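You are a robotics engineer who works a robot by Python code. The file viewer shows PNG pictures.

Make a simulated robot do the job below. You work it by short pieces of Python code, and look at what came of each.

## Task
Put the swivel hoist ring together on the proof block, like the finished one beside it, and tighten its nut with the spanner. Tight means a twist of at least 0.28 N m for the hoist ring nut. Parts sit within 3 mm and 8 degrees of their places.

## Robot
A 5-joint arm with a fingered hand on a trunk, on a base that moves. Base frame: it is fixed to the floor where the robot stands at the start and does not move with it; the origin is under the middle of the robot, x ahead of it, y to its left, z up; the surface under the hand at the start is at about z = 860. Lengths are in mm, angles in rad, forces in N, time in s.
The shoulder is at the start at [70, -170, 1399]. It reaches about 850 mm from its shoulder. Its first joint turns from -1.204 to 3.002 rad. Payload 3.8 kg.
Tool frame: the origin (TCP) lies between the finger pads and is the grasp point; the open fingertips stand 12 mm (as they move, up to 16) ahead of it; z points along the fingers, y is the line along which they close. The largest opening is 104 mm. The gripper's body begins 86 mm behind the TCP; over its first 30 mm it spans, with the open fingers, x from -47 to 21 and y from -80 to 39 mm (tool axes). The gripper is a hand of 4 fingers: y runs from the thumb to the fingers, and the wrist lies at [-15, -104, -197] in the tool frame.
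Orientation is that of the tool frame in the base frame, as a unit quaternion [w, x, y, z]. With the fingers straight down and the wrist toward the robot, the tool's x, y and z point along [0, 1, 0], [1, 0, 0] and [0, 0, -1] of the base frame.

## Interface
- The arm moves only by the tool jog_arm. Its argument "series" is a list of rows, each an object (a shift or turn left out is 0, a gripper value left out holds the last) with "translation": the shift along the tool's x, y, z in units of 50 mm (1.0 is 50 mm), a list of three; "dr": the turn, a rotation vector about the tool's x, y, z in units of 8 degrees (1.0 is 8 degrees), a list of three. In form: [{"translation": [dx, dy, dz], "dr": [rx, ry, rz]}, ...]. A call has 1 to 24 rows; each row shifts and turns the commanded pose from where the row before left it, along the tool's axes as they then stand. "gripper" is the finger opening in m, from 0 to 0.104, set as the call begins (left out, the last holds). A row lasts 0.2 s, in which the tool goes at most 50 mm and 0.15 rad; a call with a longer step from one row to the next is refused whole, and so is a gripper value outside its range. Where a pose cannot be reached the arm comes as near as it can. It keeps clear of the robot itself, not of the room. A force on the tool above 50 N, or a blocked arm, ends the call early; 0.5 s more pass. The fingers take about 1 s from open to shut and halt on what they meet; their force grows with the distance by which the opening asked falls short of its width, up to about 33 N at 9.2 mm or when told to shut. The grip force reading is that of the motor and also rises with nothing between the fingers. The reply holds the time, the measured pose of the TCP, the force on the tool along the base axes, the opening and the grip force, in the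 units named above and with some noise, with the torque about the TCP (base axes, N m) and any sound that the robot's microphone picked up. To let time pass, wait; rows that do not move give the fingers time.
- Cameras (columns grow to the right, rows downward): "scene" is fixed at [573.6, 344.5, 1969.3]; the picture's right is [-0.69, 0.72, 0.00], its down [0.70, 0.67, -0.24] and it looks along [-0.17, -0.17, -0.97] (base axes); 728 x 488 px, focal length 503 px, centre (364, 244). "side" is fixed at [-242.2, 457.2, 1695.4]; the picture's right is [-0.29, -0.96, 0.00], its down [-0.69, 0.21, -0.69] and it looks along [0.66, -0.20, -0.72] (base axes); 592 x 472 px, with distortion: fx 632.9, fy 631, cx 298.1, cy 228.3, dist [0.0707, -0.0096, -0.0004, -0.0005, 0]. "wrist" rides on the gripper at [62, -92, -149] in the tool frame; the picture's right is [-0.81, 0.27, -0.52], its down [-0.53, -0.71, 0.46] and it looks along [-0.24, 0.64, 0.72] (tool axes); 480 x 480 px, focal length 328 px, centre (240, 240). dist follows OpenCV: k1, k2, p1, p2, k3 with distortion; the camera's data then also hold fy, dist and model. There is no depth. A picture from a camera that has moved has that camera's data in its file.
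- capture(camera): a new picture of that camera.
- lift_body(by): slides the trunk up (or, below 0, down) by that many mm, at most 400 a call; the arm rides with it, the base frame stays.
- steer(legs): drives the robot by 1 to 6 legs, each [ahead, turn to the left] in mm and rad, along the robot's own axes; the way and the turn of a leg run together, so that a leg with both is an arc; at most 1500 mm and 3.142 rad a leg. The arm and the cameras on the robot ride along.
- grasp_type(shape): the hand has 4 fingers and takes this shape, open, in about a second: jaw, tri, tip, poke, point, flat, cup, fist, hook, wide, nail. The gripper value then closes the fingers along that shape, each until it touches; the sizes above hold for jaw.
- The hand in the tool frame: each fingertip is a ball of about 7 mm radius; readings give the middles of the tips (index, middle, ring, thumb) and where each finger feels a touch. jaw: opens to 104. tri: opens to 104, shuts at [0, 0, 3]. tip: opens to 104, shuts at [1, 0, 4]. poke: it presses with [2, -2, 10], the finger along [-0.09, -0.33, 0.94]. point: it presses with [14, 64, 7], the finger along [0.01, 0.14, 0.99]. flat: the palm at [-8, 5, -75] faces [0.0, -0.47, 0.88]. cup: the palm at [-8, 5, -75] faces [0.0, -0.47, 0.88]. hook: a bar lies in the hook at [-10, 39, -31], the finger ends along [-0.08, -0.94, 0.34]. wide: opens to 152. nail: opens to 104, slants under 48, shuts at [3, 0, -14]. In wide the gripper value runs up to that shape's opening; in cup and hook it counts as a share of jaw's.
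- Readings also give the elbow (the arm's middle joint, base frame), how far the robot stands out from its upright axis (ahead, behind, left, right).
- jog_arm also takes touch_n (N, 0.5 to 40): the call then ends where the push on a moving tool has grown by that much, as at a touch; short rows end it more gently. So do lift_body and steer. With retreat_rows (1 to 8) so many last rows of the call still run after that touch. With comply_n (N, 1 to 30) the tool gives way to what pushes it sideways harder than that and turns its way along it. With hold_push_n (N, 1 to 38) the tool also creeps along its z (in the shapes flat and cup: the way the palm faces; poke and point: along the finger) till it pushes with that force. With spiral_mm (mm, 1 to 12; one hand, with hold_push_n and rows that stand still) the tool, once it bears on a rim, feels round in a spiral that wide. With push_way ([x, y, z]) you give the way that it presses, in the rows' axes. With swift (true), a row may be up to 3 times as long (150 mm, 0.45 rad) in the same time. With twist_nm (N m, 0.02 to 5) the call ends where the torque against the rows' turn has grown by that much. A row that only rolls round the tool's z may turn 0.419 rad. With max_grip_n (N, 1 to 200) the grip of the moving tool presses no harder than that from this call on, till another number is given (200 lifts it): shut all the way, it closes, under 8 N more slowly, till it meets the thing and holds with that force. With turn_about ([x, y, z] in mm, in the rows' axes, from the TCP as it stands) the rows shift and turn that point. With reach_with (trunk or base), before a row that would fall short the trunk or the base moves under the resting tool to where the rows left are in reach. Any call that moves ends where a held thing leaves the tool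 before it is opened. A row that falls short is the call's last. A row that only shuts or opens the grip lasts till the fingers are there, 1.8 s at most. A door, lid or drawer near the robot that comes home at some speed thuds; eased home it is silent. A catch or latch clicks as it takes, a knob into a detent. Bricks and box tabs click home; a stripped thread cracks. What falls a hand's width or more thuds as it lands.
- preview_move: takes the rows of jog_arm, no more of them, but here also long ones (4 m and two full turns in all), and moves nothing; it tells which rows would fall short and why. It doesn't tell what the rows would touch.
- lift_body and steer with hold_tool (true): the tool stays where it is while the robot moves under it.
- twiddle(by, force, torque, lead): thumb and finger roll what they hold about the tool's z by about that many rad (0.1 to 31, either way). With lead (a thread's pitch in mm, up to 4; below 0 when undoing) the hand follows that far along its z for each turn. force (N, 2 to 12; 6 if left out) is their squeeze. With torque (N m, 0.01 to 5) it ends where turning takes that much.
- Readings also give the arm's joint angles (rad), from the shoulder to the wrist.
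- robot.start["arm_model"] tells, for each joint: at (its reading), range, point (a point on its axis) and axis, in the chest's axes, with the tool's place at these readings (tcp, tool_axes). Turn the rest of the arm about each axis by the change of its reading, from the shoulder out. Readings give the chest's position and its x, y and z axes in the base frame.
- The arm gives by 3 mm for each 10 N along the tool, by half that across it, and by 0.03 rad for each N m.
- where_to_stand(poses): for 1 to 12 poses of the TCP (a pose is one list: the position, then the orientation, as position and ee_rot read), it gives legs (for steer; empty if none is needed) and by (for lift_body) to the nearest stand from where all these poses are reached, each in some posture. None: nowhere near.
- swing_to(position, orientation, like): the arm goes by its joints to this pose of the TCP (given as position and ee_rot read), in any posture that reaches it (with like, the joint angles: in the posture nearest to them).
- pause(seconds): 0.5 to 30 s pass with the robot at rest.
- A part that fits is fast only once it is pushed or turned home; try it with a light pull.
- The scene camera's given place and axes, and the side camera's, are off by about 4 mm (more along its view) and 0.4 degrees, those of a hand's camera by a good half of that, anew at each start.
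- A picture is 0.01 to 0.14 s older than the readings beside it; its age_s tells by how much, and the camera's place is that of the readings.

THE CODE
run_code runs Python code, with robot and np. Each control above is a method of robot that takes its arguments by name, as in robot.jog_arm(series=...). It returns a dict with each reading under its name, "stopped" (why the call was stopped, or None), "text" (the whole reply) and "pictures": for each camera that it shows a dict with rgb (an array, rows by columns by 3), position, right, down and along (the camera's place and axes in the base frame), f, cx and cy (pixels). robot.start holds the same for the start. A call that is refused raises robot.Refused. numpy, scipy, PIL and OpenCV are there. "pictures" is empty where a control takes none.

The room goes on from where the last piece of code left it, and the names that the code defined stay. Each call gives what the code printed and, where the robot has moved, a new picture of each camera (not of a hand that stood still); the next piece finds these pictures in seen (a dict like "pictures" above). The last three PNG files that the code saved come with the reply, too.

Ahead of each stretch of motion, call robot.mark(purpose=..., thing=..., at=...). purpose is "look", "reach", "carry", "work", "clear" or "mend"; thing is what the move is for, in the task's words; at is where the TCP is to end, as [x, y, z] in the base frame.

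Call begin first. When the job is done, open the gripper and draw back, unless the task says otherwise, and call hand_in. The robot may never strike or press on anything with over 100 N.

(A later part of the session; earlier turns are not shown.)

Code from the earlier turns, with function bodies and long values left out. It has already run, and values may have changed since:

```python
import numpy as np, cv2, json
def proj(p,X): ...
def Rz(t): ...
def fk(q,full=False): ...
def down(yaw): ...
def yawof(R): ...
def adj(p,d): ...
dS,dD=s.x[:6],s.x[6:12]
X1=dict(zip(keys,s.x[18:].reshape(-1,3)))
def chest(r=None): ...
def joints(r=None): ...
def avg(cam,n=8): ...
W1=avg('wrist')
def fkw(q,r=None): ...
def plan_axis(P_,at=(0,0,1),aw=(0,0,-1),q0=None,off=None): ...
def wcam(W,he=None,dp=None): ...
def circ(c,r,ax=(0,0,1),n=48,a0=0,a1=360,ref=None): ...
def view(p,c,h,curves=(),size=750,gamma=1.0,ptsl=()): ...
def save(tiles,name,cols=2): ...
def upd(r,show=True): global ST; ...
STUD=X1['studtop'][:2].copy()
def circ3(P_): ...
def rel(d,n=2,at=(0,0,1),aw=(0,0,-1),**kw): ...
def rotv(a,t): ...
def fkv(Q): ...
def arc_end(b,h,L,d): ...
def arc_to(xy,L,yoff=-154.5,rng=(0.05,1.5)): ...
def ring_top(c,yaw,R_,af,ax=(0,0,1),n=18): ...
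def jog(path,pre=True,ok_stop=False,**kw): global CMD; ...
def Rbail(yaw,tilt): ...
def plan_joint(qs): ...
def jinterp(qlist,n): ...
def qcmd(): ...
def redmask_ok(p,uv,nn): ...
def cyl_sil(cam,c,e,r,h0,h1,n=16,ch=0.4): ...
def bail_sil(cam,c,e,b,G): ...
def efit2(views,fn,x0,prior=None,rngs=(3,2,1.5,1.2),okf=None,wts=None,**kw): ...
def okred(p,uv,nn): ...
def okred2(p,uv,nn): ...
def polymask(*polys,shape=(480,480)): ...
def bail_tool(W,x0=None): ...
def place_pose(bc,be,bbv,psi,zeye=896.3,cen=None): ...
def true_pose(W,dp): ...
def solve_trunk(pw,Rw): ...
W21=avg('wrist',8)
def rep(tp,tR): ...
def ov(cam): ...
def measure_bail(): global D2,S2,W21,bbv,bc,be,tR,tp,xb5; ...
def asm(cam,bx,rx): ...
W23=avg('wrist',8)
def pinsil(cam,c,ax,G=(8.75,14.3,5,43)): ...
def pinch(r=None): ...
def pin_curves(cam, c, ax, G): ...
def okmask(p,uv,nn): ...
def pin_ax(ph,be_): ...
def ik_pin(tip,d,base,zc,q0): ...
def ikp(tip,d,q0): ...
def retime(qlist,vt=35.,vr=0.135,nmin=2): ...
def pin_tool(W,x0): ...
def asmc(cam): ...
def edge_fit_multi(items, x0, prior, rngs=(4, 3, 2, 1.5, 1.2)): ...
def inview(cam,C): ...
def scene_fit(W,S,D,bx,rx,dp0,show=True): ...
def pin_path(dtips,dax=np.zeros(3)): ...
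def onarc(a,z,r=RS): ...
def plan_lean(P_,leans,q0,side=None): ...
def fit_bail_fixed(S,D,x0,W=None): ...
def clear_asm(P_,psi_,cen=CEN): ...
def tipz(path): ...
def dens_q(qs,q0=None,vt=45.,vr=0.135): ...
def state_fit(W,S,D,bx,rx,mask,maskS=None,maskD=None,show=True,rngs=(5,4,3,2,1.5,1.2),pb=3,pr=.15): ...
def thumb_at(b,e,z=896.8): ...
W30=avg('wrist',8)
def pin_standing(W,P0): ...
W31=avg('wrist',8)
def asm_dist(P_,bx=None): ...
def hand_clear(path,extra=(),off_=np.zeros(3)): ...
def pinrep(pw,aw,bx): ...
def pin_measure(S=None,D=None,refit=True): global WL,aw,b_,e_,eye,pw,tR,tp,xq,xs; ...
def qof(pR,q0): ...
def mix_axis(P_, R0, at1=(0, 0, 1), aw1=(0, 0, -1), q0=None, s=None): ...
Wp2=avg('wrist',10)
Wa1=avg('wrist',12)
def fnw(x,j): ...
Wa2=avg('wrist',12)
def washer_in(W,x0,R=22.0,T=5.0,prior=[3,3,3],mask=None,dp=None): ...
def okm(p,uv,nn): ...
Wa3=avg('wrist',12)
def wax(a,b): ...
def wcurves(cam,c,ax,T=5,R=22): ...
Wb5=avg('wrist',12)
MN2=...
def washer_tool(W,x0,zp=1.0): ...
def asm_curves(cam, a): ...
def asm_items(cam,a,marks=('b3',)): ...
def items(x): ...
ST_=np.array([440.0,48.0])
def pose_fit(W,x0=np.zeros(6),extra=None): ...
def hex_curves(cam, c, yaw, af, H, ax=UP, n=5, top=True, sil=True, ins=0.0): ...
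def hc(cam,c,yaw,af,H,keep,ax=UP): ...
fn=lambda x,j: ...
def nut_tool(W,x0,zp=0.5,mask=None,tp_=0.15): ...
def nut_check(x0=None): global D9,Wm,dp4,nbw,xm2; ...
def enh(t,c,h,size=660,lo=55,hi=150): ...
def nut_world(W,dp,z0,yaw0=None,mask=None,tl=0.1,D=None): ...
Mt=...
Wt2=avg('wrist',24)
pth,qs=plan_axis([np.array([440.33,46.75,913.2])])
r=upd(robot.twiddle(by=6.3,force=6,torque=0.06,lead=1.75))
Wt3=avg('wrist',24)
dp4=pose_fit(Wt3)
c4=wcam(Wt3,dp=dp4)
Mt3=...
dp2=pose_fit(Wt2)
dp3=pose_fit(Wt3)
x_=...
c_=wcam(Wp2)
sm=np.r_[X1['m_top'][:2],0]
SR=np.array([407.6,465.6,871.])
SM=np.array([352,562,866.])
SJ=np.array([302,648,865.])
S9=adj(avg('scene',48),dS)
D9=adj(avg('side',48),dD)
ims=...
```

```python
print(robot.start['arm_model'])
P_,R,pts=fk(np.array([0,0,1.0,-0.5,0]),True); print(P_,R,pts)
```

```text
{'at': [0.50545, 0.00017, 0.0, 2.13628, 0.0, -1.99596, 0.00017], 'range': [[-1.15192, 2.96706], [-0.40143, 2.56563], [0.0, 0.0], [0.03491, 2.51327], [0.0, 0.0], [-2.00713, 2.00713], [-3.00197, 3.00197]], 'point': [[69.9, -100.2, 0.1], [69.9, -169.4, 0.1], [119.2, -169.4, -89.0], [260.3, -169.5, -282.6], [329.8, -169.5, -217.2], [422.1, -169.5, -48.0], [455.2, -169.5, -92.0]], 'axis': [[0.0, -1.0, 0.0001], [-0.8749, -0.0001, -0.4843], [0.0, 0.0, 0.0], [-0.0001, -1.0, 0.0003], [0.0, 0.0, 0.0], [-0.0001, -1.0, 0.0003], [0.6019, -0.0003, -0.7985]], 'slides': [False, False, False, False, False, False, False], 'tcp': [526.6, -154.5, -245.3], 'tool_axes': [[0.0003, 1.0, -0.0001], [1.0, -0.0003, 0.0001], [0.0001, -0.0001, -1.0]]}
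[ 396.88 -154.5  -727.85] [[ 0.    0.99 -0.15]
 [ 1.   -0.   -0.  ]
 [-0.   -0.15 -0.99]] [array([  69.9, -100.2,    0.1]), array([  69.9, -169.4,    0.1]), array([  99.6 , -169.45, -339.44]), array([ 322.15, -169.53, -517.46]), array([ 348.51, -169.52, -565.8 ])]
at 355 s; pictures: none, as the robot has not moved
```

```python
SH=np.array([69.9,-169.45,0.1]); WT=np.array([-15,-104.5,-197.3]); A5=np.array([0,0.6019,0.7985])
_q3=np.linspace(0.04,2.5,400); _w=np.array([fk(np.array([0,0,q,0,0]),True)[2][3]-SH for q in _q3]); _d=np.linalg.norm(_w,axis=1); _k=int(_d.argmax())
_e0=fk(np.array([0,0,1,0,0]),True)[2][2]-SH
def arm_an(pc,yawc):
    # chest-frame TCP (..,3) and yaw, z down -> q1,q2,q3,q4, residual (deg), elbow
    cy,sy=np.cos(yawc),np.sin(yawc); X=np.stack([-sy,cy,0*cy],-1); Y=np.stack([cy,sy,0*cy],-1); Z=np.array([0,0,-1.])
    w=pc+WT[0]*X+WT[1]*Y+WT[2]*Z; d=w-SH; L=np.linalg.norm(d,axis=-1)
    q3=np.interp(L,_d[_k:][::-1],_q3[_k:][::-1],left=np.nan,right=np.nan); a=np.interp(q3,_q3,_w[:,0]); b=np.interp(q3,_q3,_w[:,2])
    with np.errstate(invalid='ignore'): q2=np.arcsin(d[...,1]/b)
    q1=np.arctan2(d[...,2],d[...,0])-np.arctan2(b*np.cos(q2),a); q1=(q1+np.pi)%(2*np.pi)-np.pi
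    rot=lambda x,y,z:np.stack([x*np.cos(q1)-z*np.sin(q1),y,x*np.sin(q1)+z*np.cos(q1)],-1)
    n=rot(0*q2,np.cos(q2),-np.sin(q2)); a5=A5[1]*Y+A5[2]*Z
    el=SH+rot(_e0[0]+0*q2,_e0[2]*np.sin(q2),_e0[2]*np.cos(q2)); f=(w-el); f=f/np.linalg.norm(f,axis=-1,keepdims=True)
    q4=-np.arccos(np.clip((f*a5).sum(-1),-1,1))
    return q1,q2,q3,q4,np.degrees(np.arcsin((n*a5).sum(-1))),el
qt=np.array([-0.02,0.64,1.56,-1.6,1.65]); P_,R,pts=fk(qt,True); print(arm_an(P_,np.array(yawof(R))),pts[2],R[:,2])
# pick
b0=chest()[0][:2]
for hd in range(70,131,10):
    out=[]
    for zc in np.arange(1150,1490,5.):
        pc=Rz(np.radians(hd)).T@(np.array([352,562,853.])-np.r_[b0,zc]); o=arm_an(pc,np.array(np.radians(30-hd))); out.append((zc,)+tuple(float(v) for v in o[:5])+(o[5][2]+zc,))
    out=np.array(out); s=out[:,5]; 
    for i in np.where(s[:-1]*s[1:]<0)[0]: print(hd,pc[:2].round(),out[i].round(2))
```

```text
(np.float64(-0.023079134844943283), np.float64(0.6397479930818706), np.float64(1.5631621466077492), np.float64(-1.493378209758457), np.float64(-0.21382655868902337), array([  93.31, -372.15, -272.91])) [  94.16 -372.21 -272.75] [-0.  0. -1.]
100 [ 492. -441.] [1215.      0.28    0.6     1.76   -1.67    0.05  953.92]
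110 [ 408. -520.] [1385.      0.01    0.64    1.39   -1.19    0.05 1112.76]
120 [ 312. -583.] [1475.     -0.07    0.65    1.03   -0.87    0.12 1203.21]
at 355 s; pictures: none, as the robot has not moved
```

```python
def stroke_res(hd,zc,yaws,Lx,b=None,z=911.,Ly=0.):
    b=b0 if b is None else b; yaws=np.radians(np.array(yaws,float)); h=np.radians(hd)
    p=np.stack([ST_[0]+Lx*np.sin(yaws)-Ly*np.cos(yaws),ST_[1]-Lx*np.cos(yaws)-Ly*np.sin(yaws),z+0*yaws],-1)
    pc=(p-np.r_[b,zc])@Rz(h); return arm_an(pc,yaws-h),pc
res=[]
for Lx in (-105,100):
  for span in (40,60):
    best=[]
    for hd in range(0,131,3):
        for zc in range(1250,1490,10):
            ys=np.arange(60,-130,-2.); o,pc=stroke_res(hd,zc,ys,Lx)
            ok=(o[0]>-1.05)&(o[1]>-0.05)&(o[1]<1.4)&(o[2]<2.4)&(o[3]>-1.8)&(o[5][:,2]+zc>980)
            r_=np.where(ok,np.abs(o[4]),99); n=span//2+1
            m=np.array([r_[i:i+n].max() for i in range(len(ys)-n)]); i=int(np.nanargmin(np.nan_to_num(m,nan=99))); best.append((m[i],hd,zc,ys[i],o[0][i],o[1][i],o[2][i],o[3][i],o[0][i+n-1],o[2][i+n-1],o[3][i+n-1]))
    best=np.array(best); best=best[np.argsort(np.nan_to_num(best[:,0],nan=99))]; print('Lx',Lx,'span',span); print(best[:8].round(2)); b2_=best[best[:,2]>=1470]; print(b2_[:4].round(2))
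```

```text
Lx -105 span 40
[[   7.21   75.   1360.     18.     -0.73    0.73    2.37   -1.37   -0.45    2.16   -1.77]
 [   7.63   75.   1370.     14.     -0.68    0.69    2.33   -1.4    -0.43    2.11   -1.77]
 [   8.04   75.   1380.     10.     -0.64    0.65    2.28   -1.42   -0.41    2.05   -1.77]
 [   8.05   72.   1360.     18.     -0.65    0.64    2.37   -1.38   -0.36    2.15   -1.8 ]
 [   8.39   75.   1390.      6.     -0.61    0.62    2.23   -1.43   -0.39    2.     -1.77]
 [   8.92   78.   1380.     18.     -0.79    0.73    2.32   -1.31   -0.53    2.12   -1.69]
 [   8.93   72.   1370.     14.     -0.61    0.6     2.32   -1.4    -0.35    2.09   -1.8 ]
 [   8.99   75.   1400.      2.     -0.57    0.6     2.18   -1.45   -0.37    1.94   -1.76]]
[[  10.72   78.   1480.    -12.     -0.48    0.51    1.83   -1.35   -0.33    1.59   -1.59]
 [  10.74   75.   1470.    -16.     -0.41    0.49    1.84   -1.42   -0.27    1.59   -1.66]
 [  10.83   78.   1470.     -8.     -0.51    0.52    1.89   -1.34   -0.35    1.65   -1.6 ]
 [  10.83   81.   1470.     -2.     -0.6     0.55    1.93   -1.28   -0.44    1.7    -1.55]]
Lx -105 span 60
[[   9.2    72.   1370.     38.     -0.85    0.7     2.39   -1.06   -0.36    2.12   -1.77]
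 [  10.08   75.   1370.     30.     -0.84    0.72    2.38   -1.18   -0.42    2.08   -1.79]
 [  10.1    72.   1380.     54.     -1.01    0.79    2.36   -0.79   -0.46    2.19   -1.6 ]
 [  10.35   75.   1380.     26.     -0.79    0.67    2.33   -1.2    -0.4     2.03   -1.79]
 [  10.64   69.   1370.     60.     -1.03    0.86    2.39   -0.73   -0.43    2.24   -1.56]
 [  10.77   75.   1390.     22.     -0.74    0.63    2.29   -1.23   -0.38    1.97   -1.78]
 [  11.     72.   1390.     58.     -1.03    0.79    2.32   -0.7    -0.48    2.18   -1.52]
 [  11.43   75.   1400.     20.     -0.71    0.59    2.25   -1.23   -0.37    1.93   -1.77]]
[[  14.46   78.   1470.      6.     -0.6     0.48    1.96   -1.19   -0.34    1.62   -1.62]
 [  14.55   75.   1470.     -2.     -0.5     0.45    1.91   -1.28   -0.26    1.55   -1.67]
 [  14.66   81.   1470.     12.     -0.69    0.52    1.98   -1.12   -0.43    1.66   -1.57]
 [  14.66   78.   1480.      2.     -0.56    0.47    1.9    -1.21   -0.32    1.55   -1.61]]
Lx 100 span 40
[[   3.56   48.   1370.     48.     -0.86    1.35    2.01   -0.36   -0.83    2.29   -1.06]
 [   3.79   45.   1350.     40.     -0.85    1.38    2.13   -0.52   -0.71    2.38   -1.27]
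 [   4.95   48.   1380.     44.     -0.82    1.24    2.02   -0.42   -0.79    2.27   -1.11]
 [   5.3    51.   1390.     54.     -0.85    1.28    1.91   -0.24   -0.91    2.19   -0.9 ]
 [   6.01   51.   1400.     50.     -0.83    1.2     1.92   -0.3    -0.86    2.18   -0.95]
 [   6.18   45.   1360.     36.     -0.79    1.25    2.13   -0.6    -0.68    2.36   -1.31]
 [   6.4    48.   1390.     42.     -0.79    1.16    2.     -0.45   -0.76    2.25   -1.11]
 [   6.81   51.   1410.     48.     -0.79    1.13    1.9    -0.33   -0.83    2.16   -0.96]]
[[   9.2    57.   1470.     56.     -0.72    0.94    1.63   -0.18   -0.85    1.91   -0.67]
 [   9.57   54.   1470.     50.     -0.68    0.9     1.68   -0.26   -0.78    1.94   -0.77]
 [   9.66   57.   1480.     54.     -0.7     0.9     1.61   -0.19   -0.82    1.88   -0.68]
 [   9.82   60.   1480.     60.     -0.74    0.94    1.56   -0.15   -0.89    1.84   -0.58]]
Lx 100 span 60
[[   8.46   51.   1390.     58.     -0.8     1.26    1.88   -0.23   -0.82    2.27   -1.17]
 [   8.55   48.   1370.     54.     -0.79    1.31    1.97   -0.3    -0.74    2.34   -1.3 ]
 [   9.4    54.   1400.     60.     -0.89    1.29    1.84   -0.13   -0.89    2.23   -1.11]
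 [   9.93   51.   1400.     56.     -0.77    1.19    1.87   -0.26   -0.8     2.24   -1.18]
 [  10.01   54.   1410.     60.     -0.82    1.21    1.81   -0.16   -0.87    2.2    -1.08]
 [  10.19   48.   1380.     52.     -0.75    1.23    1.95   -0.35   -0.72    2.32   -1.3 ]
 [  10.59   54.   1420.     60.     -0.77    1.14    1.78   -0.2    -0.85    2.16   -1.06]
 [  11.44   57.   1420.     60.     -0.91    1.22    1.78   -0.09   -0.92    2.16   -1.05]]
[[  13.66   57.   1470.     60.     -0.69    0.95    1.6    -0.22   -0.82    1.98   -0.92]
 [  14.03   57.   1480.     60.     -0.65    0.91    1.57   -0.24   -0.8     1.94   -0.89]
 [  14.37   60.   1470.     60.     -0.77    0.99    1.6    -0.13   -0.87    1.98   -0.92]
 [  14.5    54.   1470.     56.     -0.63    0.9     1.63   -0.27   -0.75    1.99   -0.98]]
at 355 s; pictures: none, as the robot has not moved
```

```python
def rect(cam,o,ex,ey,xr,yr,res=0.25,gamma=0.8):
    xs_=np.arange(xr[0],xr[1],res); ys_=np.arange(yr[1],yr[0],-res); X,Y=np.meshgrid(xs_,ys_)
    P_=np.array(o,float)+X[...,None]*np.array(ex,float)+Y[...,None]*np.array(ey,float); uv=proj(cam,P_.reshape(-1,3)).reshape(*X.shape,2)-0.5
    im=cv2.remap(cam['fl'].astype(np.float32),uv[...,0].astype(np.float32),uv[...,1].astype(np.float32),cv2.INTER_CUBIC)
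    return np.ascontiguousarray((255*(np.clip(im,0,255)/255)**gamma).astype(np.uint8))
def grid(im,xr,yr,res,step=10):
    for x in np.arange(np.ceil(xr[0]/step)*step,xr[1],step):
        for y in np.arange(np.ceil(yr[0]/step)*step,yr[1],step):
            cv2.circle(im,(int((x-xr[0])/res),int((yr[1]-y)/res)),2 if (x%50==0) else 1,(255,0,0) if y==0 else (0,255,0),-1)
    return im
th=np.radians(119.3); es=np.array([np.cos(th),np.sin(th),0]); ns=np.array([-es[1],es[0],0])
xr=(-25,235); yr=(-30,30); res=0.14
ims=[grid(rect(c_,np.r_[SR[:2],867.5],es,ns,xr,yr,res),xr,yr,res) for c_ in (S9,D9,wcam(W1),wcam(Wa1))]
from PIL import Image
Image.fromarray(np.vstack(ims)).save('a.png')
ims=[grid(rect(c_,np.r_[SR[:2],867.5],es,ns,xr,yr,res),xr,yr,res) for c_ in (wcam(W30),wcam(W31),wcam(Wa2))]
Image.fromarray(np.vstack(ims)).save('b.png')
```

```text
at 355 s; pictures: a.png, b.png
```

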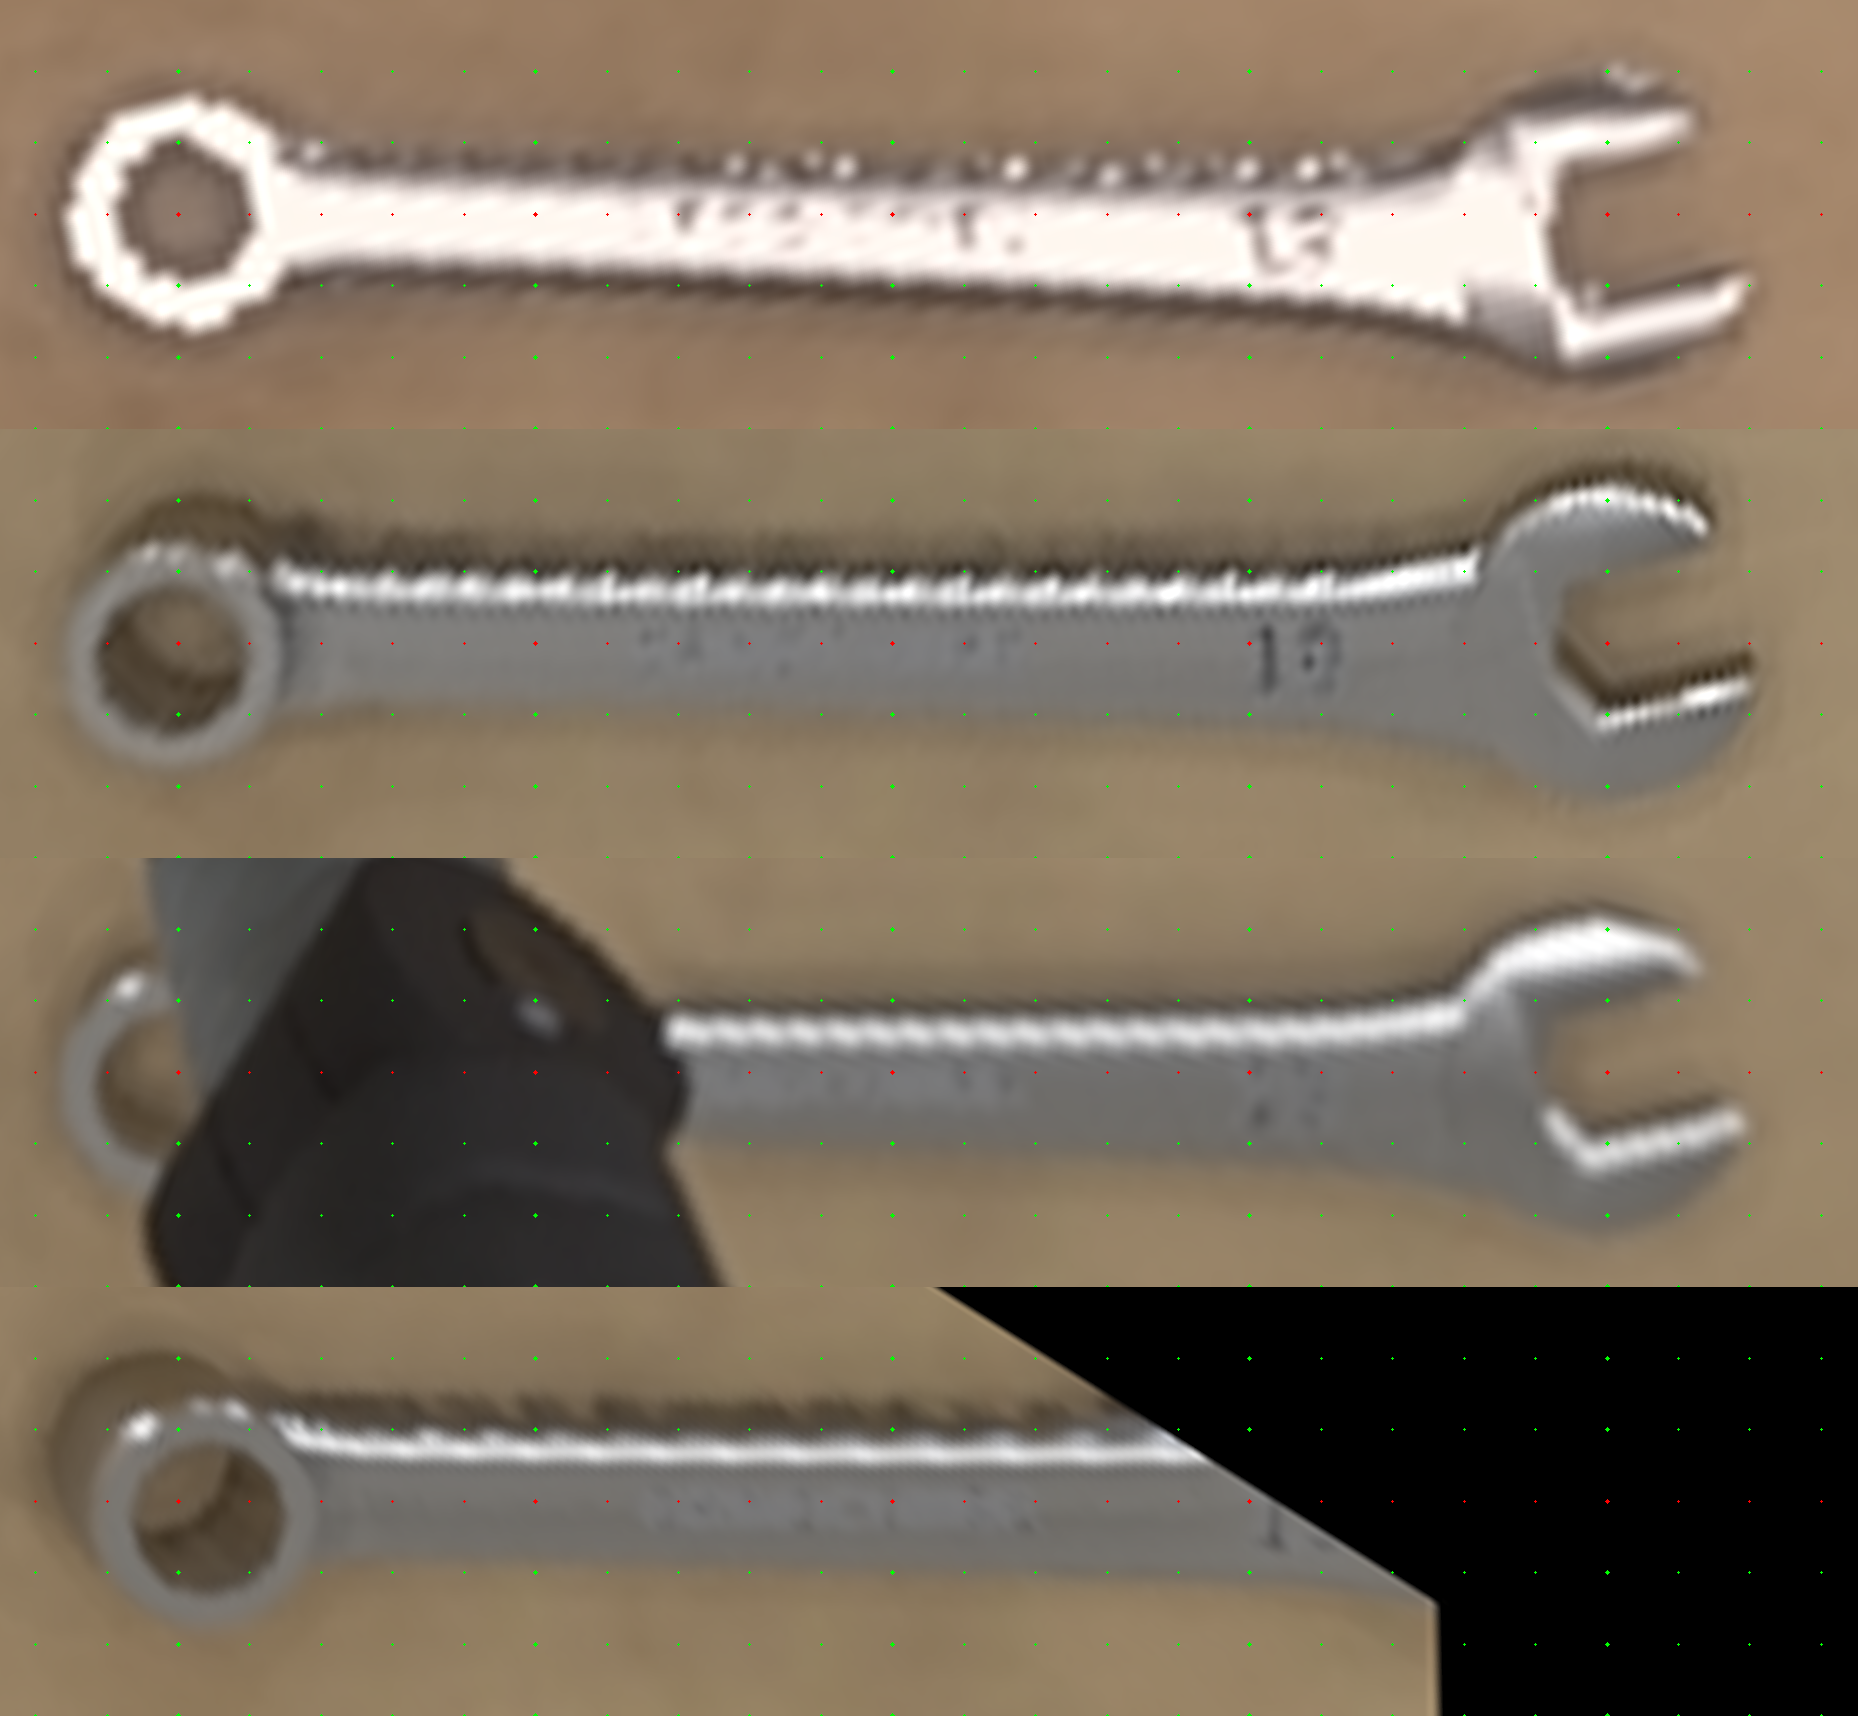

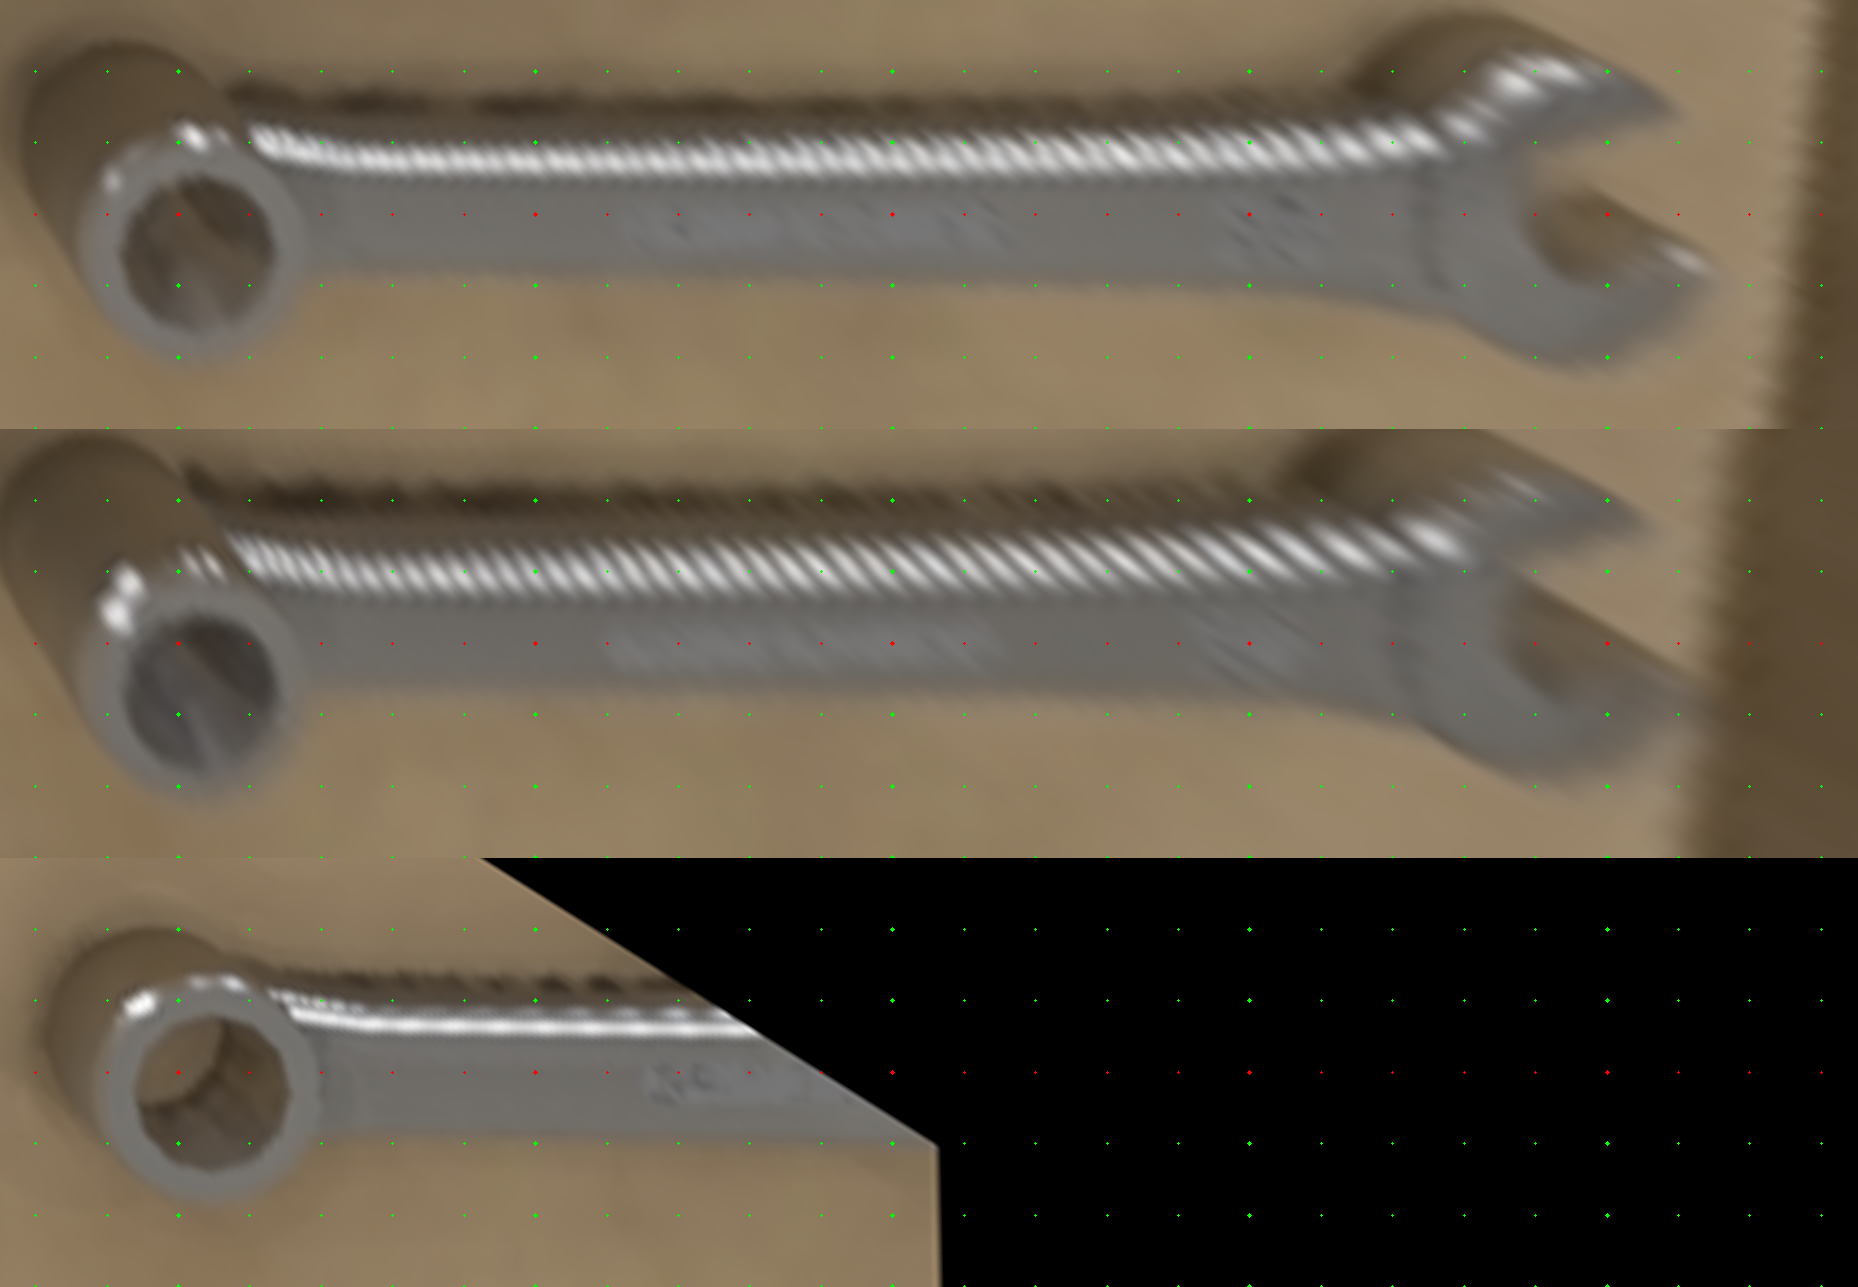

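```python
def nat_yaw(pc,y0):
    ys=y0+np.radians(np.arange(-50,50.1,0.5)); o=arm_an(np.tile(pc,(len(ys),1)),ys); s=o[4]
    idx=np.where(s[:-1]*s[1:]<0)[0]
    if len(idx)==0: return np.nan,None
    i=idx[np.argmin(np.abs(ys[idx]-y0))]; return ys[i]+(ys[i+1]-ys[i])*s[i]/(s[i]-s[i+1]),[float(v[i]) for v in o[:4]]+[o[5][i]]
def tcp_for(yaw,L=97.5,z=911.): return np.array([ST_[0]+L*np.sin(yaw),ST_[1]-L*np.cos(yaw),z])
for y0 in (22,82,-38):
  print('start yaw',y0)
  for hd in range(10,126,8):
    zs=np.arange(1200,1486,2.); h=np.radians(hd)
    pc=(tcp_for(np.radians(y0))-np.c_[np.tile(b0,(len(zs),1)),zs])@Rz(h); o=arm_an(pc,np.full(len(zs),np.radians(y0-hd))); s=o[4]
    for i in np.where(s[:-1]*s[1:]<0)[0]:
        zc=zs[i]; out=[]
        for dl in (-6,10,20,30,40):
            y=np.radians(y0-dl); p=Rz(h).T@(tcp_for(y)-np.r_[b0,zc]); ny,q=nat_yaw(p,y-h); out.append(round(np.degrees(ny+h-y),1))
        print(hd,zc,'q',[round(float(v[i]),2) for v in o[:4]],'elbow',(Rz(h)@o[5][i]+np.r_[b0,zc]).round(),'mismatch',out)
```

```text
start yaw 22
start yaw 82
58 1384.0 q [-0.99, 1.5, 1.74, -0.19] elbow [ 469. -213. 1346.] mismatch [np.float64(-21.8), np.float64(-46.3), np.float64(-46.0), np.float64(-43.7), np.float64(-40.6)]
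66 1428.0 q [-1.01, 1.28, 1.6, -0.26] elbow [ 457. -196. 1352.] mismatch [np.float64(-10.1), np.float64(18.2), np.float64(34.4), np.float64(nan), np.float64(nan)]
74 1470.0 q [-0.98, 1.08, 1.42, -0.36] elbow [ 441. -173. 1356.] mismatch [np.float64(-8.0), np.float64(14.5), np.float64(28.2), np.float64(41.6), np.float64(nan)]
start yaw -38
74 1366.0 q [-1.03, 0.75, 2.43, -1.72] elbow [ 353. -233. 1214.] mismatch [np.float64(-2.2), np.float64(4.1), np.float64(7.9), np.float64(12.3), np.float64(17.5)]
82 1396.0 q [-1.14, 0.71, 2.32, -1.57] elbow [ 369. -203. 1261.] mismatch [np.float64(-3.8), np.float64(6.6), np.float64(13.2), np.float64(20.1), np.float64(27.6)]
90 1418.0 q [-1.21, 0.65, 2.22, -1.45] elbow [ 378. -172. 1295.] mismatch [np.float64(-4.6), np.float64(8.0), np.float64(16.2), np.float64(24.9), np.float64(34.0)]
98 1436.0 q [-1.26, 0.57, 2.12, -1.34] elbow [ 379. -142. 1322.] mismatch [np.float64(-5.1), np.float64(8.8), np.float64(18.0), np.float64(27.7), np.float64(38.0)]
106 1452.0 q [-1.3, 0.48, 2.03, -1.23] elbow [ 375. -114. 1343.] mismatch [np.float64(-5.3), np.float64(9.4), np.float64(19.2), np.float64(29.6), np.float64(40.5)]
114 1306.0 q [-1.86, 0.78, 2.43, -1.17] elbow [ 445.   11. 1346.] mismatch [np.float64(-6.9), np.float64(11.4), np.float64(nan), np.float64(nan), np.float64(nan)]
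114 1476.0 q [-1.29, 0.37, 1.89, -1.12] elbow [ 362.  -87. 1360.] mismatch [np.float64(-5.6), np.float64(9.7), np.float64(19.9), np.float64(30.5), np.float64(41.8)]
122 1318.0 q [-1.83, 0.54, 2.34, -1.07] elbow [ 411.   -2. 1364.] mismatch [np.float64(-6.4), np.float64(11.0), np.float64(22.5), np.float64(34.6), np.float64(47.3)]
at 355 s; pictures: none, as the robot has not moved
```

```python
nT=np.array([np.cos(np.radians(22.85)),np.sin(np.radians(22.85))]); hp=np.radians(121)
sols=[]
for y0 in (22,-38,82):
  for hd in range(10,121,5):
    for Lr in range(-300,301,25):
        b,h=arc_end(np.r_[b0,0],hp,Lr,np.radians(hd)-hp); b=np.array(b)[:2]
        if b@nT>25: continue
        zs=np.arange(1250,1486,2.); pc=(tcp_for(np.radians(y0))-np.c_[np.tile(b,(len(zs),1)),zs])@Rz(h); o=arm_an(pc,np.full(len(zs),np.radians(y0)-h)); s=o[4]
        for i in np.where(s[:-1]*s[1:]<0)[0]:
            zc=zs[i]; out=[]; qq=[]
            for dl in (-5,0,15,30,45,60):
                y=np.radians(y0-dl); p=Rz(h).T@(tcp_for(y)-np.r_[b,zc]); ny,q=nat_yaw(p,y-h); out.append(np.degrees(ny+h-y)); qq.append(q[:4] if q else [np.nan]*4)
            qq=np.array(qq[:5])
            if np.isnan(qq).any() or qq[:,0].min()<-1.0 or qq[:,2].max()>2.35 or qq[:,3].min()<-1.8 or qq[:,1].min()<-0.05: continue
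            sols.append([y0,hd,Lr,*b,zc,*out,*qq[1],*qq[4]])
sols=np.array(sols); np.set_printoptions(linewidth=220)
for y0 in (22,-38,82):
    s=sols[sols[:,0]==y0]; s=s[np.argsort(np.abs(s[:,9:11]).max(1))]; print(s[:10].round(1)); print(s[s[:,5]>1465][:5].round(1)); print()
```

```text
[]
[]

[[ -38.   105.  -125.    51.7 -114.1 1482.    -3.7    0.2   12.4   25.8   40.7    nan   -0.9    0.4    2.    -1.6   -0.7    0.3    2.    -1.8]]
[[ -38.   105.  -125.    51.7 -114.1 1482.    -3.7    0.2   12.4   25.8   40.7    nan   -0.9    0.4    2.    -1.6   -0.7    0.3    2.    -1.8]]

[[  82.    55.    25.     3.8   24.2 1380.   -14.3    0.6  -48.5  -45.5  -40.2  -35.5   -1.     1.5    1.7   -0.2   -0.9    1.2    2.2   -1.1]]
[]
at 355 s; pictures: none, as the robot has not moved
```

```python
def nat_yaw_v(pc,y0,it=6):
    y=np.array(y0,float).copy()
    for i in range(it):
        s=arm_an(pc,y)[4]; s2=arm_an(pc,y+1e-3)[4]; y=y-np.clip(s*1e-3/(s2-s),-0.25,0.25)
    o=arm_an(pc,y); y[~(np.abs(o[4])<0.1)]=np.nan; return y,o
def survey(y0,L=97.5):
    G=np.array(np.meshgrid(np.arange(-150,151,15.),np.arange(-270,271,15.),np.radians(np.arange(0,126,4.)),[1483,1450,1410,1370,1330.],indexing='ij')).reshape(4,-1).T
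    G=G[G[:,:2]@nT<=25]
    def pcs(G,y):
        d=tcp_for(y,L)-np.c_[G[:,:2],G[:,3]]; c,s=np.cos(G[:,2]),np.sin(G[:,2]); return np.c_[c*d[:,0]+s*d[:,1],-s*d[:,0]+c*d[:,1],d[:,2]]
    y=np.radians(y0); o=arm_an(pcs(G,y),y-G[:,2]); G=G[np.abs(o[4])<1.0]
    ny=y-G[:,2]; M=[];Q=[]
    for dl in (0,7,15,22,30,37,45):
        yy=np.radians(y0-dl); ny,o=nat_yaw_v(pcs(G,yy),ny); M.append(np.degrees(ny+G[:,2]-yy)); Q.append(np.stack(o[:4],1))
    M=np.array(M).T; Q=np.array(Q).transpose(1,0,2)
    ok=np.isfinite(M).all(1)&(np.abs(M[:,0])<2.5)&(Q[...,0].min(1)>-1.03)&(Q[...,2].max(1)<2.38)&(Q[...,3].min(1)>-1.8)&(Q[...,1].min(1)>-0.05)
    return np.c_[G[:,:2],np.degrees(G[:,2]),G[:,3],M[:,[0,2,4,6]],Q[:,0],Q[:,-1]][ok]
with np.errstate(all='ignore'):
  for y0 in (22,-38,82):
    s=survey(y0); print('yaw',y0,len(s)); k=np.abs(s[:,5:8]).max(1); s=s[np.argsort(k)]
    print(s[:6].round(1)); print(s[s[:,3]>1480][:5].round(1)); print(s[np.linalg.norm(s[:,:2],axis=1)<110][:5].round(1)); print()
```

```text
yaw 22 1065
[[-105.   -75.    68.  1450.    -1.     0.2    2.2   -0.9   -0.8    1.1    1.7   -0.5   -0.6    0.7    1.9   -1.4]
 [ -15.  -270.    92.  1450.    -0.9    3.     2.6    1.6   -0.8    0.9    1.8   -0.9   -0.5    0.6    1.9   -1.7]
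 [ -45.  -270.    92.  1483.    -1.8    0.9    2.5    3.9   -0.7    0.9    1.6   -0.8   -0.5    0.6    1.7   -1.5]
 [-105.  -135.    76.  1483.    -0.8   -4.6   -4.5   -4.5   -0.7    0.9    1.6   -0.6   -0.5    0.7    1.7   -1.4]
 [-105.  -165.    80.  1483.     1.2    1.4    3.7    4.7   -0.7    0.9    1.5   -0.5   -0.5    0.7    1.7   -1.3]
 [ -30.  -255.    88.  1450.     1.5    1.9   -2.8   -5.2   -0.8    0.9    1.8   -0.9   -0.4    0.6    1.9   -1.7]]
[[ -45.  -270.    92.  1483.    -1.8    0.9    2.5    3.9   -0.7    0.9    1.6   -0.8   -0.5    0.6    1.7   -1.5]
 [-105.  -135.    76.  1483.    -0.8   -4.6   -4.5   -4.5   -0.7    0.9    1.6   -0.6   -0.5    0.7    1.7   -1.4]
 [-105.  -165.    80.  1483.     1.2    1.4    3.7    4.7   -0.7    0.9    1.5   -0.5   -0.5    0.7    1.7   -1.3]
 [-120.  -120.    76.  1483.    -0.1   -0.1    3.6    6.2   -0.7    1.     1.5   -0.5   -0.6    0.7    1.7   -1.2]
 [ -90.  -180.    80.  1483.     0.9   -4.3   -6.1   -6.5   -0.7    0.9    1.6   -0.6   -0.4    0.6    1.7   -1.5]]
[[ -90.    30.    52.  1410.     0.6    1.7    5.8   -6.9   -0.9    1.2    1.8   -0.5   -0.6    0.8    2.1   -1.4]
 [-105.     0.    56.  1410.     2.     5.3   12.5   15.5   -0.9    1.3    1.8   -0.5   -0.8    0.9    2.1   -1.1]
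 [-105.   -30.    60.  1410.    -1.2    5.1   13.4   17.8   -0.9    1.3    1.8   -0.6   -0.8    0.9    2.1   -1.1]
 [ -75.   -75.    64.  1410.    -1.6    3.5    1.8  -19.7   -0.9    1.2    1.9   -0.7   -0.4    0.6    2.    -1.7]
 [-105.   -30.    64.  1483.    -2.3  -20.9  -22.   -20.8   -0.7    0.9    1.6   -0.4   -0.5    0.6    1.7   -1.4]]

yaw -38 256
[[ -90.   210.    40.  1450.     1.2    2.6    1.1    1.9   -0.8    0.9    1.9   -1.1   -0.4    0.5    1.9   -1.8]
 [ -75.   240.    36.  1450.    -2.1   -1.3   -3.    -2.3   -0.8    0.9    1.9   -1.1   -0.4    0.5    1.9   -1.8]
 [ -90.   180.    44.  1450.    -0.7    1.4    1.7    3.9   -0.8    0.9    1.9   -1.2   -0.4    0.5    1.9   -1.8]
 [-105.   255.    36.  1483.    -0.3   -2.8   -3.9   -2.2   -0.6    0.8    1.7   -0.9   -0.3    0.5    1.7   -1.6]
 [-150.    90.    52.  1483.    -1.5   -4.3   -2.9    1.7   -0.5    0.7    1.7   -1.2   -0.2    0.5    1.6   -1.8]
 [-135.   105.    52.  1483.    -2.4   -2.1    0.     4.7   -0.6    0.7    1.7   -1.2   -0.3    0.5    1.7   -1.7]]
[[-105.   255.    36.  1483.    -0.3   -2.8   -3.9   -2.2   -0.6    0.8    1.7   -0.9   -0.3    0.5    1.7   -1.6]
 [-150.    90.    52.  1483.    -1.5   -4.3   -2.9    1.7   -0.5    0.7    1.7   -1.2   -0.2    0.5    1.6   -1.8]
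 [-135.   105.    52.  1483.    -2.4   -2.1    0.     4.7   -0.6    0.7    1.7   -1.2   -0.3    0.5    1.7   -1.7]
 [-120.   195.    44.  1483.    -0.1    1.7    3.     5.9   -0.7    0.8    1.7   -1.    -0.4    0.5    1.7   -1.6]
 [-135.   150.    48.  1483.     1.8    1.9    2.7    6.    -0.6    0.8    1.7   -1.1   -0.3    0.5    1.7   -1.7]]
[[-105.   -15.    68.  1483.    -1.4    3.5    9.4   16.9   -0.6    0.7    1.8   -1.4   -0.3    0.5    1.7   -1.8]
 [ -90.    15.    68.  1483.    -2.2    4.4   11.5   19.7   -0.7    0.7    1.9   -1.4   -0.4    0.5    1.8   -1.7]
 [-105.     0.    68.  1483.     1.     6.7   12.9   20.4   -0.7    0.7    1.8   -1.3   -0.4    0.5    1.8   -1.7]
 [ -90.   -30.    72.  1483.    -0.2    6.1   13.1   21.5   -0.7    0.6    1.8   -1.4   -0.4    0.5    1.8   -1.8]
 [ -75.    60.    64.  1450.     0.9    7.9   14.4   21.7   -0.9    0.8    2.    -1.3   -0.6    0.5    2.    -1.8]]

yaw 82 157
[[ -90.   270.    68.  1370.    -0.3   10.4   23.5   39.4   -1.     1.1    0.5   -1.3   -1.     1.     0.3   -1.5]
 [-120.   270.    64.  1330.    -0.2   11.    24.8   41.7   -1.     1.2    0.5   -1.4   -1.     1.1    0.4   -1.5]
 [ -90.   270.    64.  1370.    -0.2   11.4   25.4   42.    -1.     1.2    0.6   -1.3   -1.     1.1    0.5   -1.4]
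 [-135.   240.    68.  1330.    -0.3   11.2   25.4   42.7   -1.     1.2    0.5   -1.4   -1.     1.1    0.3   -1.5]
 [ -45.   150.    84.  1483.    -0.3   12.8   27.4   44.1   -0.9    0.8    0.5   -1.1   -0.9    0.7    0.4   -1.3]
 [-120.   210.    72.  1370.     0.5   12.8   27.5   45.1   -1.     1.1    0.5   -1.3   -1.     1.     0.4   -1.4]]
[[ -45.   150.    84.  1483.    -0.3   12.8   27.4   44.1   -0.9    0.8    0.5   -1.1   -0.9    0.7    0.4   -1.3]
 [ -45.   135.    80.  1483.    -0.5   14.2   30.1   47.4   -0.9    0.9    0.7   -0.9   -1.     0.8    0.6   -1.1]
 [ -60.   105.    84.  1483.     0.    14.8   31.    48.8   -0.9    0.9    0.7   -1.    -0.9    0.8    0.6   -1.1]
 [ -30.   135.    76.  1483.     0.    15.4   31.8   49.2   -1.     0.9    0.9   -0.8   -1.     0.8    0.8   -1. ]
 [ -75.    75.    88.  1483.    -0.6   14.2   30.8   49.2   -0.9    0.9    0.6   -1.    -0.9    0.8    0.5   -1.2]]
[[ -75.    75.    88.  1483.    -0.6   14.2   30.8   49.2   -0.9    0.9    0.6   -1.    -0.9    0.8    0.5   -1.2]
 [ -60.    90.    84.  1483.     1.    16.3   32.9   51.    -0.9    0.9    0.7   -0.9   -1.     0.8    0.6   -1.1]
 [ -75.    60.    88.  1483.     0.5   15.9   32.8   51.4   -0.9    0.9    0.6   -1.    -0.9    0.8    0.6   -1.1]
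 [ -90.    15.    96.  1483.    -0.1   14.8   31.8   51.5   -0.8    0.8    0.4   -1.1   -0.8    0.7    0.3   -1.2]
 [ -90.    15.    92.  1483.    -0.6   15.4   33.2   52.6   -0.8    0.9    0.6   -1.    -0.9    0.8    0.5   -1.1]]
at 355 s; pictures: none, as the robot has not moved
```

```python
SG_=np.r_[SR[:2],0]+108*es-0.4*ns; ypick=np.radians(119.1-90); print(SG_)
pick_tcp=np.r_[SG_[:2],853.]-down(ypick)@np.array([2.5,-0.7,0])
def rate(G,y0,L=97.5):
    def pcs(G,y):
        d=tcp_for(y,L)-np.c_[G[:,:2],G[:,3]]; c,s=np.cos(G[:,2]),np.sin(G[:,2]); return np.c_[c*d[:,0]+s*d[:,1],-s*d[:,0]+c*d[:,1],d[:,2]]
    R_=[];Q=[]
    for dl in (0,7,15,22,30,37,45):
        yy=np.radians(y0-dl); o=arm_an(pcs(G,yy),yy-G[:,2]); R_.append(o[4]); Q.append(np.stack(o[:4],1))
    R_=np.array(R_).T; Q=np.array(Q).transpose(1,0,2)
    ok=np.isfinite(R_).all(1)&(Q[...,0].min(1)>-1.05)&(Q[...,2].max(1)<2.38)&(Q[...,3].min(1)>-1.85)&(Q[...,1].min(1)>-0.05)
    return ok,R_,Q
rows=[]; c0,h0=chest()
with np.errstate(all='ignore'):
  for zc in range(1483,1280,-20):
    for L0 in (-80,-40,0,35):
        hs=np.radians(np.arange(85,135,0.25)); B=np.array([arc_end(c0,h0,L0,h-h0)[0] for h in hs]); d=pick_tcp-np.c_[B,np.full(len(hs),zc)]; c,s=np.cos(hs),np.sin(hs)
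        o=arm_an(np.c_[c*d[:,0]+s*d[:,1],-s*d[:,0]+c*d[:,1],d[:,2]],ypick-hs); i=np.where(o[4][:-1]*o[4][1:]<0)[0]
        if len(i)==0: continue
        i=i[0]; bp,hp=B[i],hs[i]
        LL,HH=[a.ravel() for a in np.meshgrid(np.arange(-450,60,10.),np.radians(np.arange(40,125,1.)))]
        ch=LL*np.sinc((HH-hp)/2/np.pi); G=np.c_[bp[0]+ch*np.cos((HH+hp)/2),bp[1]+ch*np.sin((HH+hp)/2),HH,np.full(len(LL),zc)]
        for y0 in (22,-38):
            ok,R_,Q=rate(G,y0); ok&=G[:,:2]@nT<20
            if ok.any():
                k=np.where(ok,np.abs(R_).max(1)+2*np.abs(R_[:,0]),99); j=k.argmin(); rows.append([k[j],y0,zc,L0,np.degrees(hp),o[2][i],LL[j],*G[j,:2],np.degrees(HH[j]),*R_[j,::2],*Q[j,0]])
rows=np.array(rows); print(rows[np.argsort(rows[:,0])][:14].round(1))
```

```text
[355.1  559.98   0.  ]
[[   2.8   22.  1403.   -80.   112.5    0.9 -180.    11.  -243.2   89.    -0.4    1.3    0.    -1.9   -1.     1.1    2.1   -1.1]
 [   3.2   22.  1423.   -80.   114.5    0.9 -230.    41.2 -288.2   97.    -1.1   -0.1   -0.6   -0.8   -0.9    1.     2.    -1.1]
 [   3.4   22.  1383.   -80.   110.5    1.  -140.    -8.6 -205.2   82.    -0.3    2.9    1.    -2.7   -1.     1.3    2.1   -1. ]
 [   8.    22.  1443.   -80.   117.     0.7 -280.    85.4 -327.1  107.    -2.7   -1.1    0.2    2.5   -0.9    0.8    2.    -1.2]
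 [   8.2   22.  1363.   -80.   109.     1.1  -80.   -25.3 -145.8   70.    -0.1    3.    -1.    -8.    -1.     1.4    2.2   -1. ]
 [  10.6   22.  1403.   -40.   111.2    1.2 -200.    26.6 -228.9   90.    -3.5   -1.5   -2.3   -3.6   -1.     1.1    2.1   -1.1]
 [  10.7   22.  1383.   -40.   109.5    1.2 -160.     1.1 -191.1   79.    -1.    -0.4   -3.9   -8.8   -1.     1.2    2.2   -1.1]
 [  11.1   22.  1363.   -40.   108.     1.3 -120.   -12.2 -151.2   71.    -0.2    1.3   -3.5  -10.7   -1.     1.3    2.2   -1. ]
 [  13.    22.  1423.   -40.   113.2    1.1 -240.    50.9 -264.9   96.    -4.3   -3.6   -4.2   -4.2   -0.9    0.9    2.1   -1.1]
 [  13.5   22.  1343.   -80.   107.5    1.2  -30.   -28.8  -96.1   60.     0.8    4.1   -1.9  -11.9   -1.     1.5    2.2   -0.9]
 [  14.7   22.  1463.   -80.   120.     0.6 -330.   140.  -357.8  117.    -4.7   -2.4    0.7    5.3   -0.9    0.7    2.    -1.3]
 [  16.    22.  1363.     0.   107.5    1.5 -150.    -0.2 -146.7   70.    -0.5   -1.1   -7.1  -15.    -0.9    1.2    2.2   -1.1]
 [  18.    22.  1443.   -40.   115.5    1.  -280.    81.1 -298.1  102.    -6.    -5.9   -6.    -4.6   -0.9    0.8    2.    -1.2]
 [  18.    22.  1383.     0.   109.2    1.4 -190.    13.2 -186.6   77.    -1.6   -3.5   -8.9  -14.8   -0.9    1.1    2.2   -1.1]]
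at 355 s; pictures: none, as the robot has not moved
```

```python
print(fkw(joints())[0])
pth,qs=plan_axis([np.array([440.33,46.75,909.6])]); CMD=pth[0]
robot.mark(purpose='clear',thing='hoist ring nut',at=[442.0,47.0,1005.0])
path,qs=plan_axis([CMD[0]+[0,0,s] for s in (0,3,14,32,54,74,88,95)]); print(qs[-1])
r=jog(path,gripper=0.029)
Wu=avg('wrist',32); dpu=pose_fit(Wu); cu=wcam(Wu,dp=dpu)
xnut,i1=nut_world(Wu,dpu,924.9,yaw0=np.radians(37),tl=0.005)
S9=adj(avg('scene',32),dS); D9=adj(avg('side',32),dD)
save([i1,view(cu,proj(cu,np.r_[STUD,905])[0],85,[],size=660,gamma=0.7),view(D9,proj(D9,np.r_[STUD,905])[0],42,[],size=660,gamma=0.7)],'a.png',cols=3)
```

```text
[442.49  48.02 910.83]
[-0.21  0.    2.09 -1.23  0.01]
clock: 357.2 | position: [443.9, 47.2, 1006.1] | force: [-0.5, -0.2, -0.1] | ft_torque: [0.01, 0.01, -0.02] | grip_width: 28.2 | gripper_force: 0.0 | fingertips: [[1.9, 22.3, -14.1], [-9.2, -4.5, -47.4], [-24.7, -6.9, -55.2], [2.2, -22.0, -14.5]] | joint angles: [-0.194, 0.005, 0.0, 2.079, 0.0, -1.251, 0.016]
   cmd [ 440.33   46.75 1004.6 ] fk [ 443.46   47.91 1005.05] yaw 26.0
dp [ 0.01  0.03 -1.21] [-0.02  1.3   0.89] rms 0.22
nut top [440.14  47.86 923.85] tilt [ 0.09 -0.02] flat normal 34.5 rms 0.45 n 60
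at 357 s; pictures: scene, wrist, side, a.png
```

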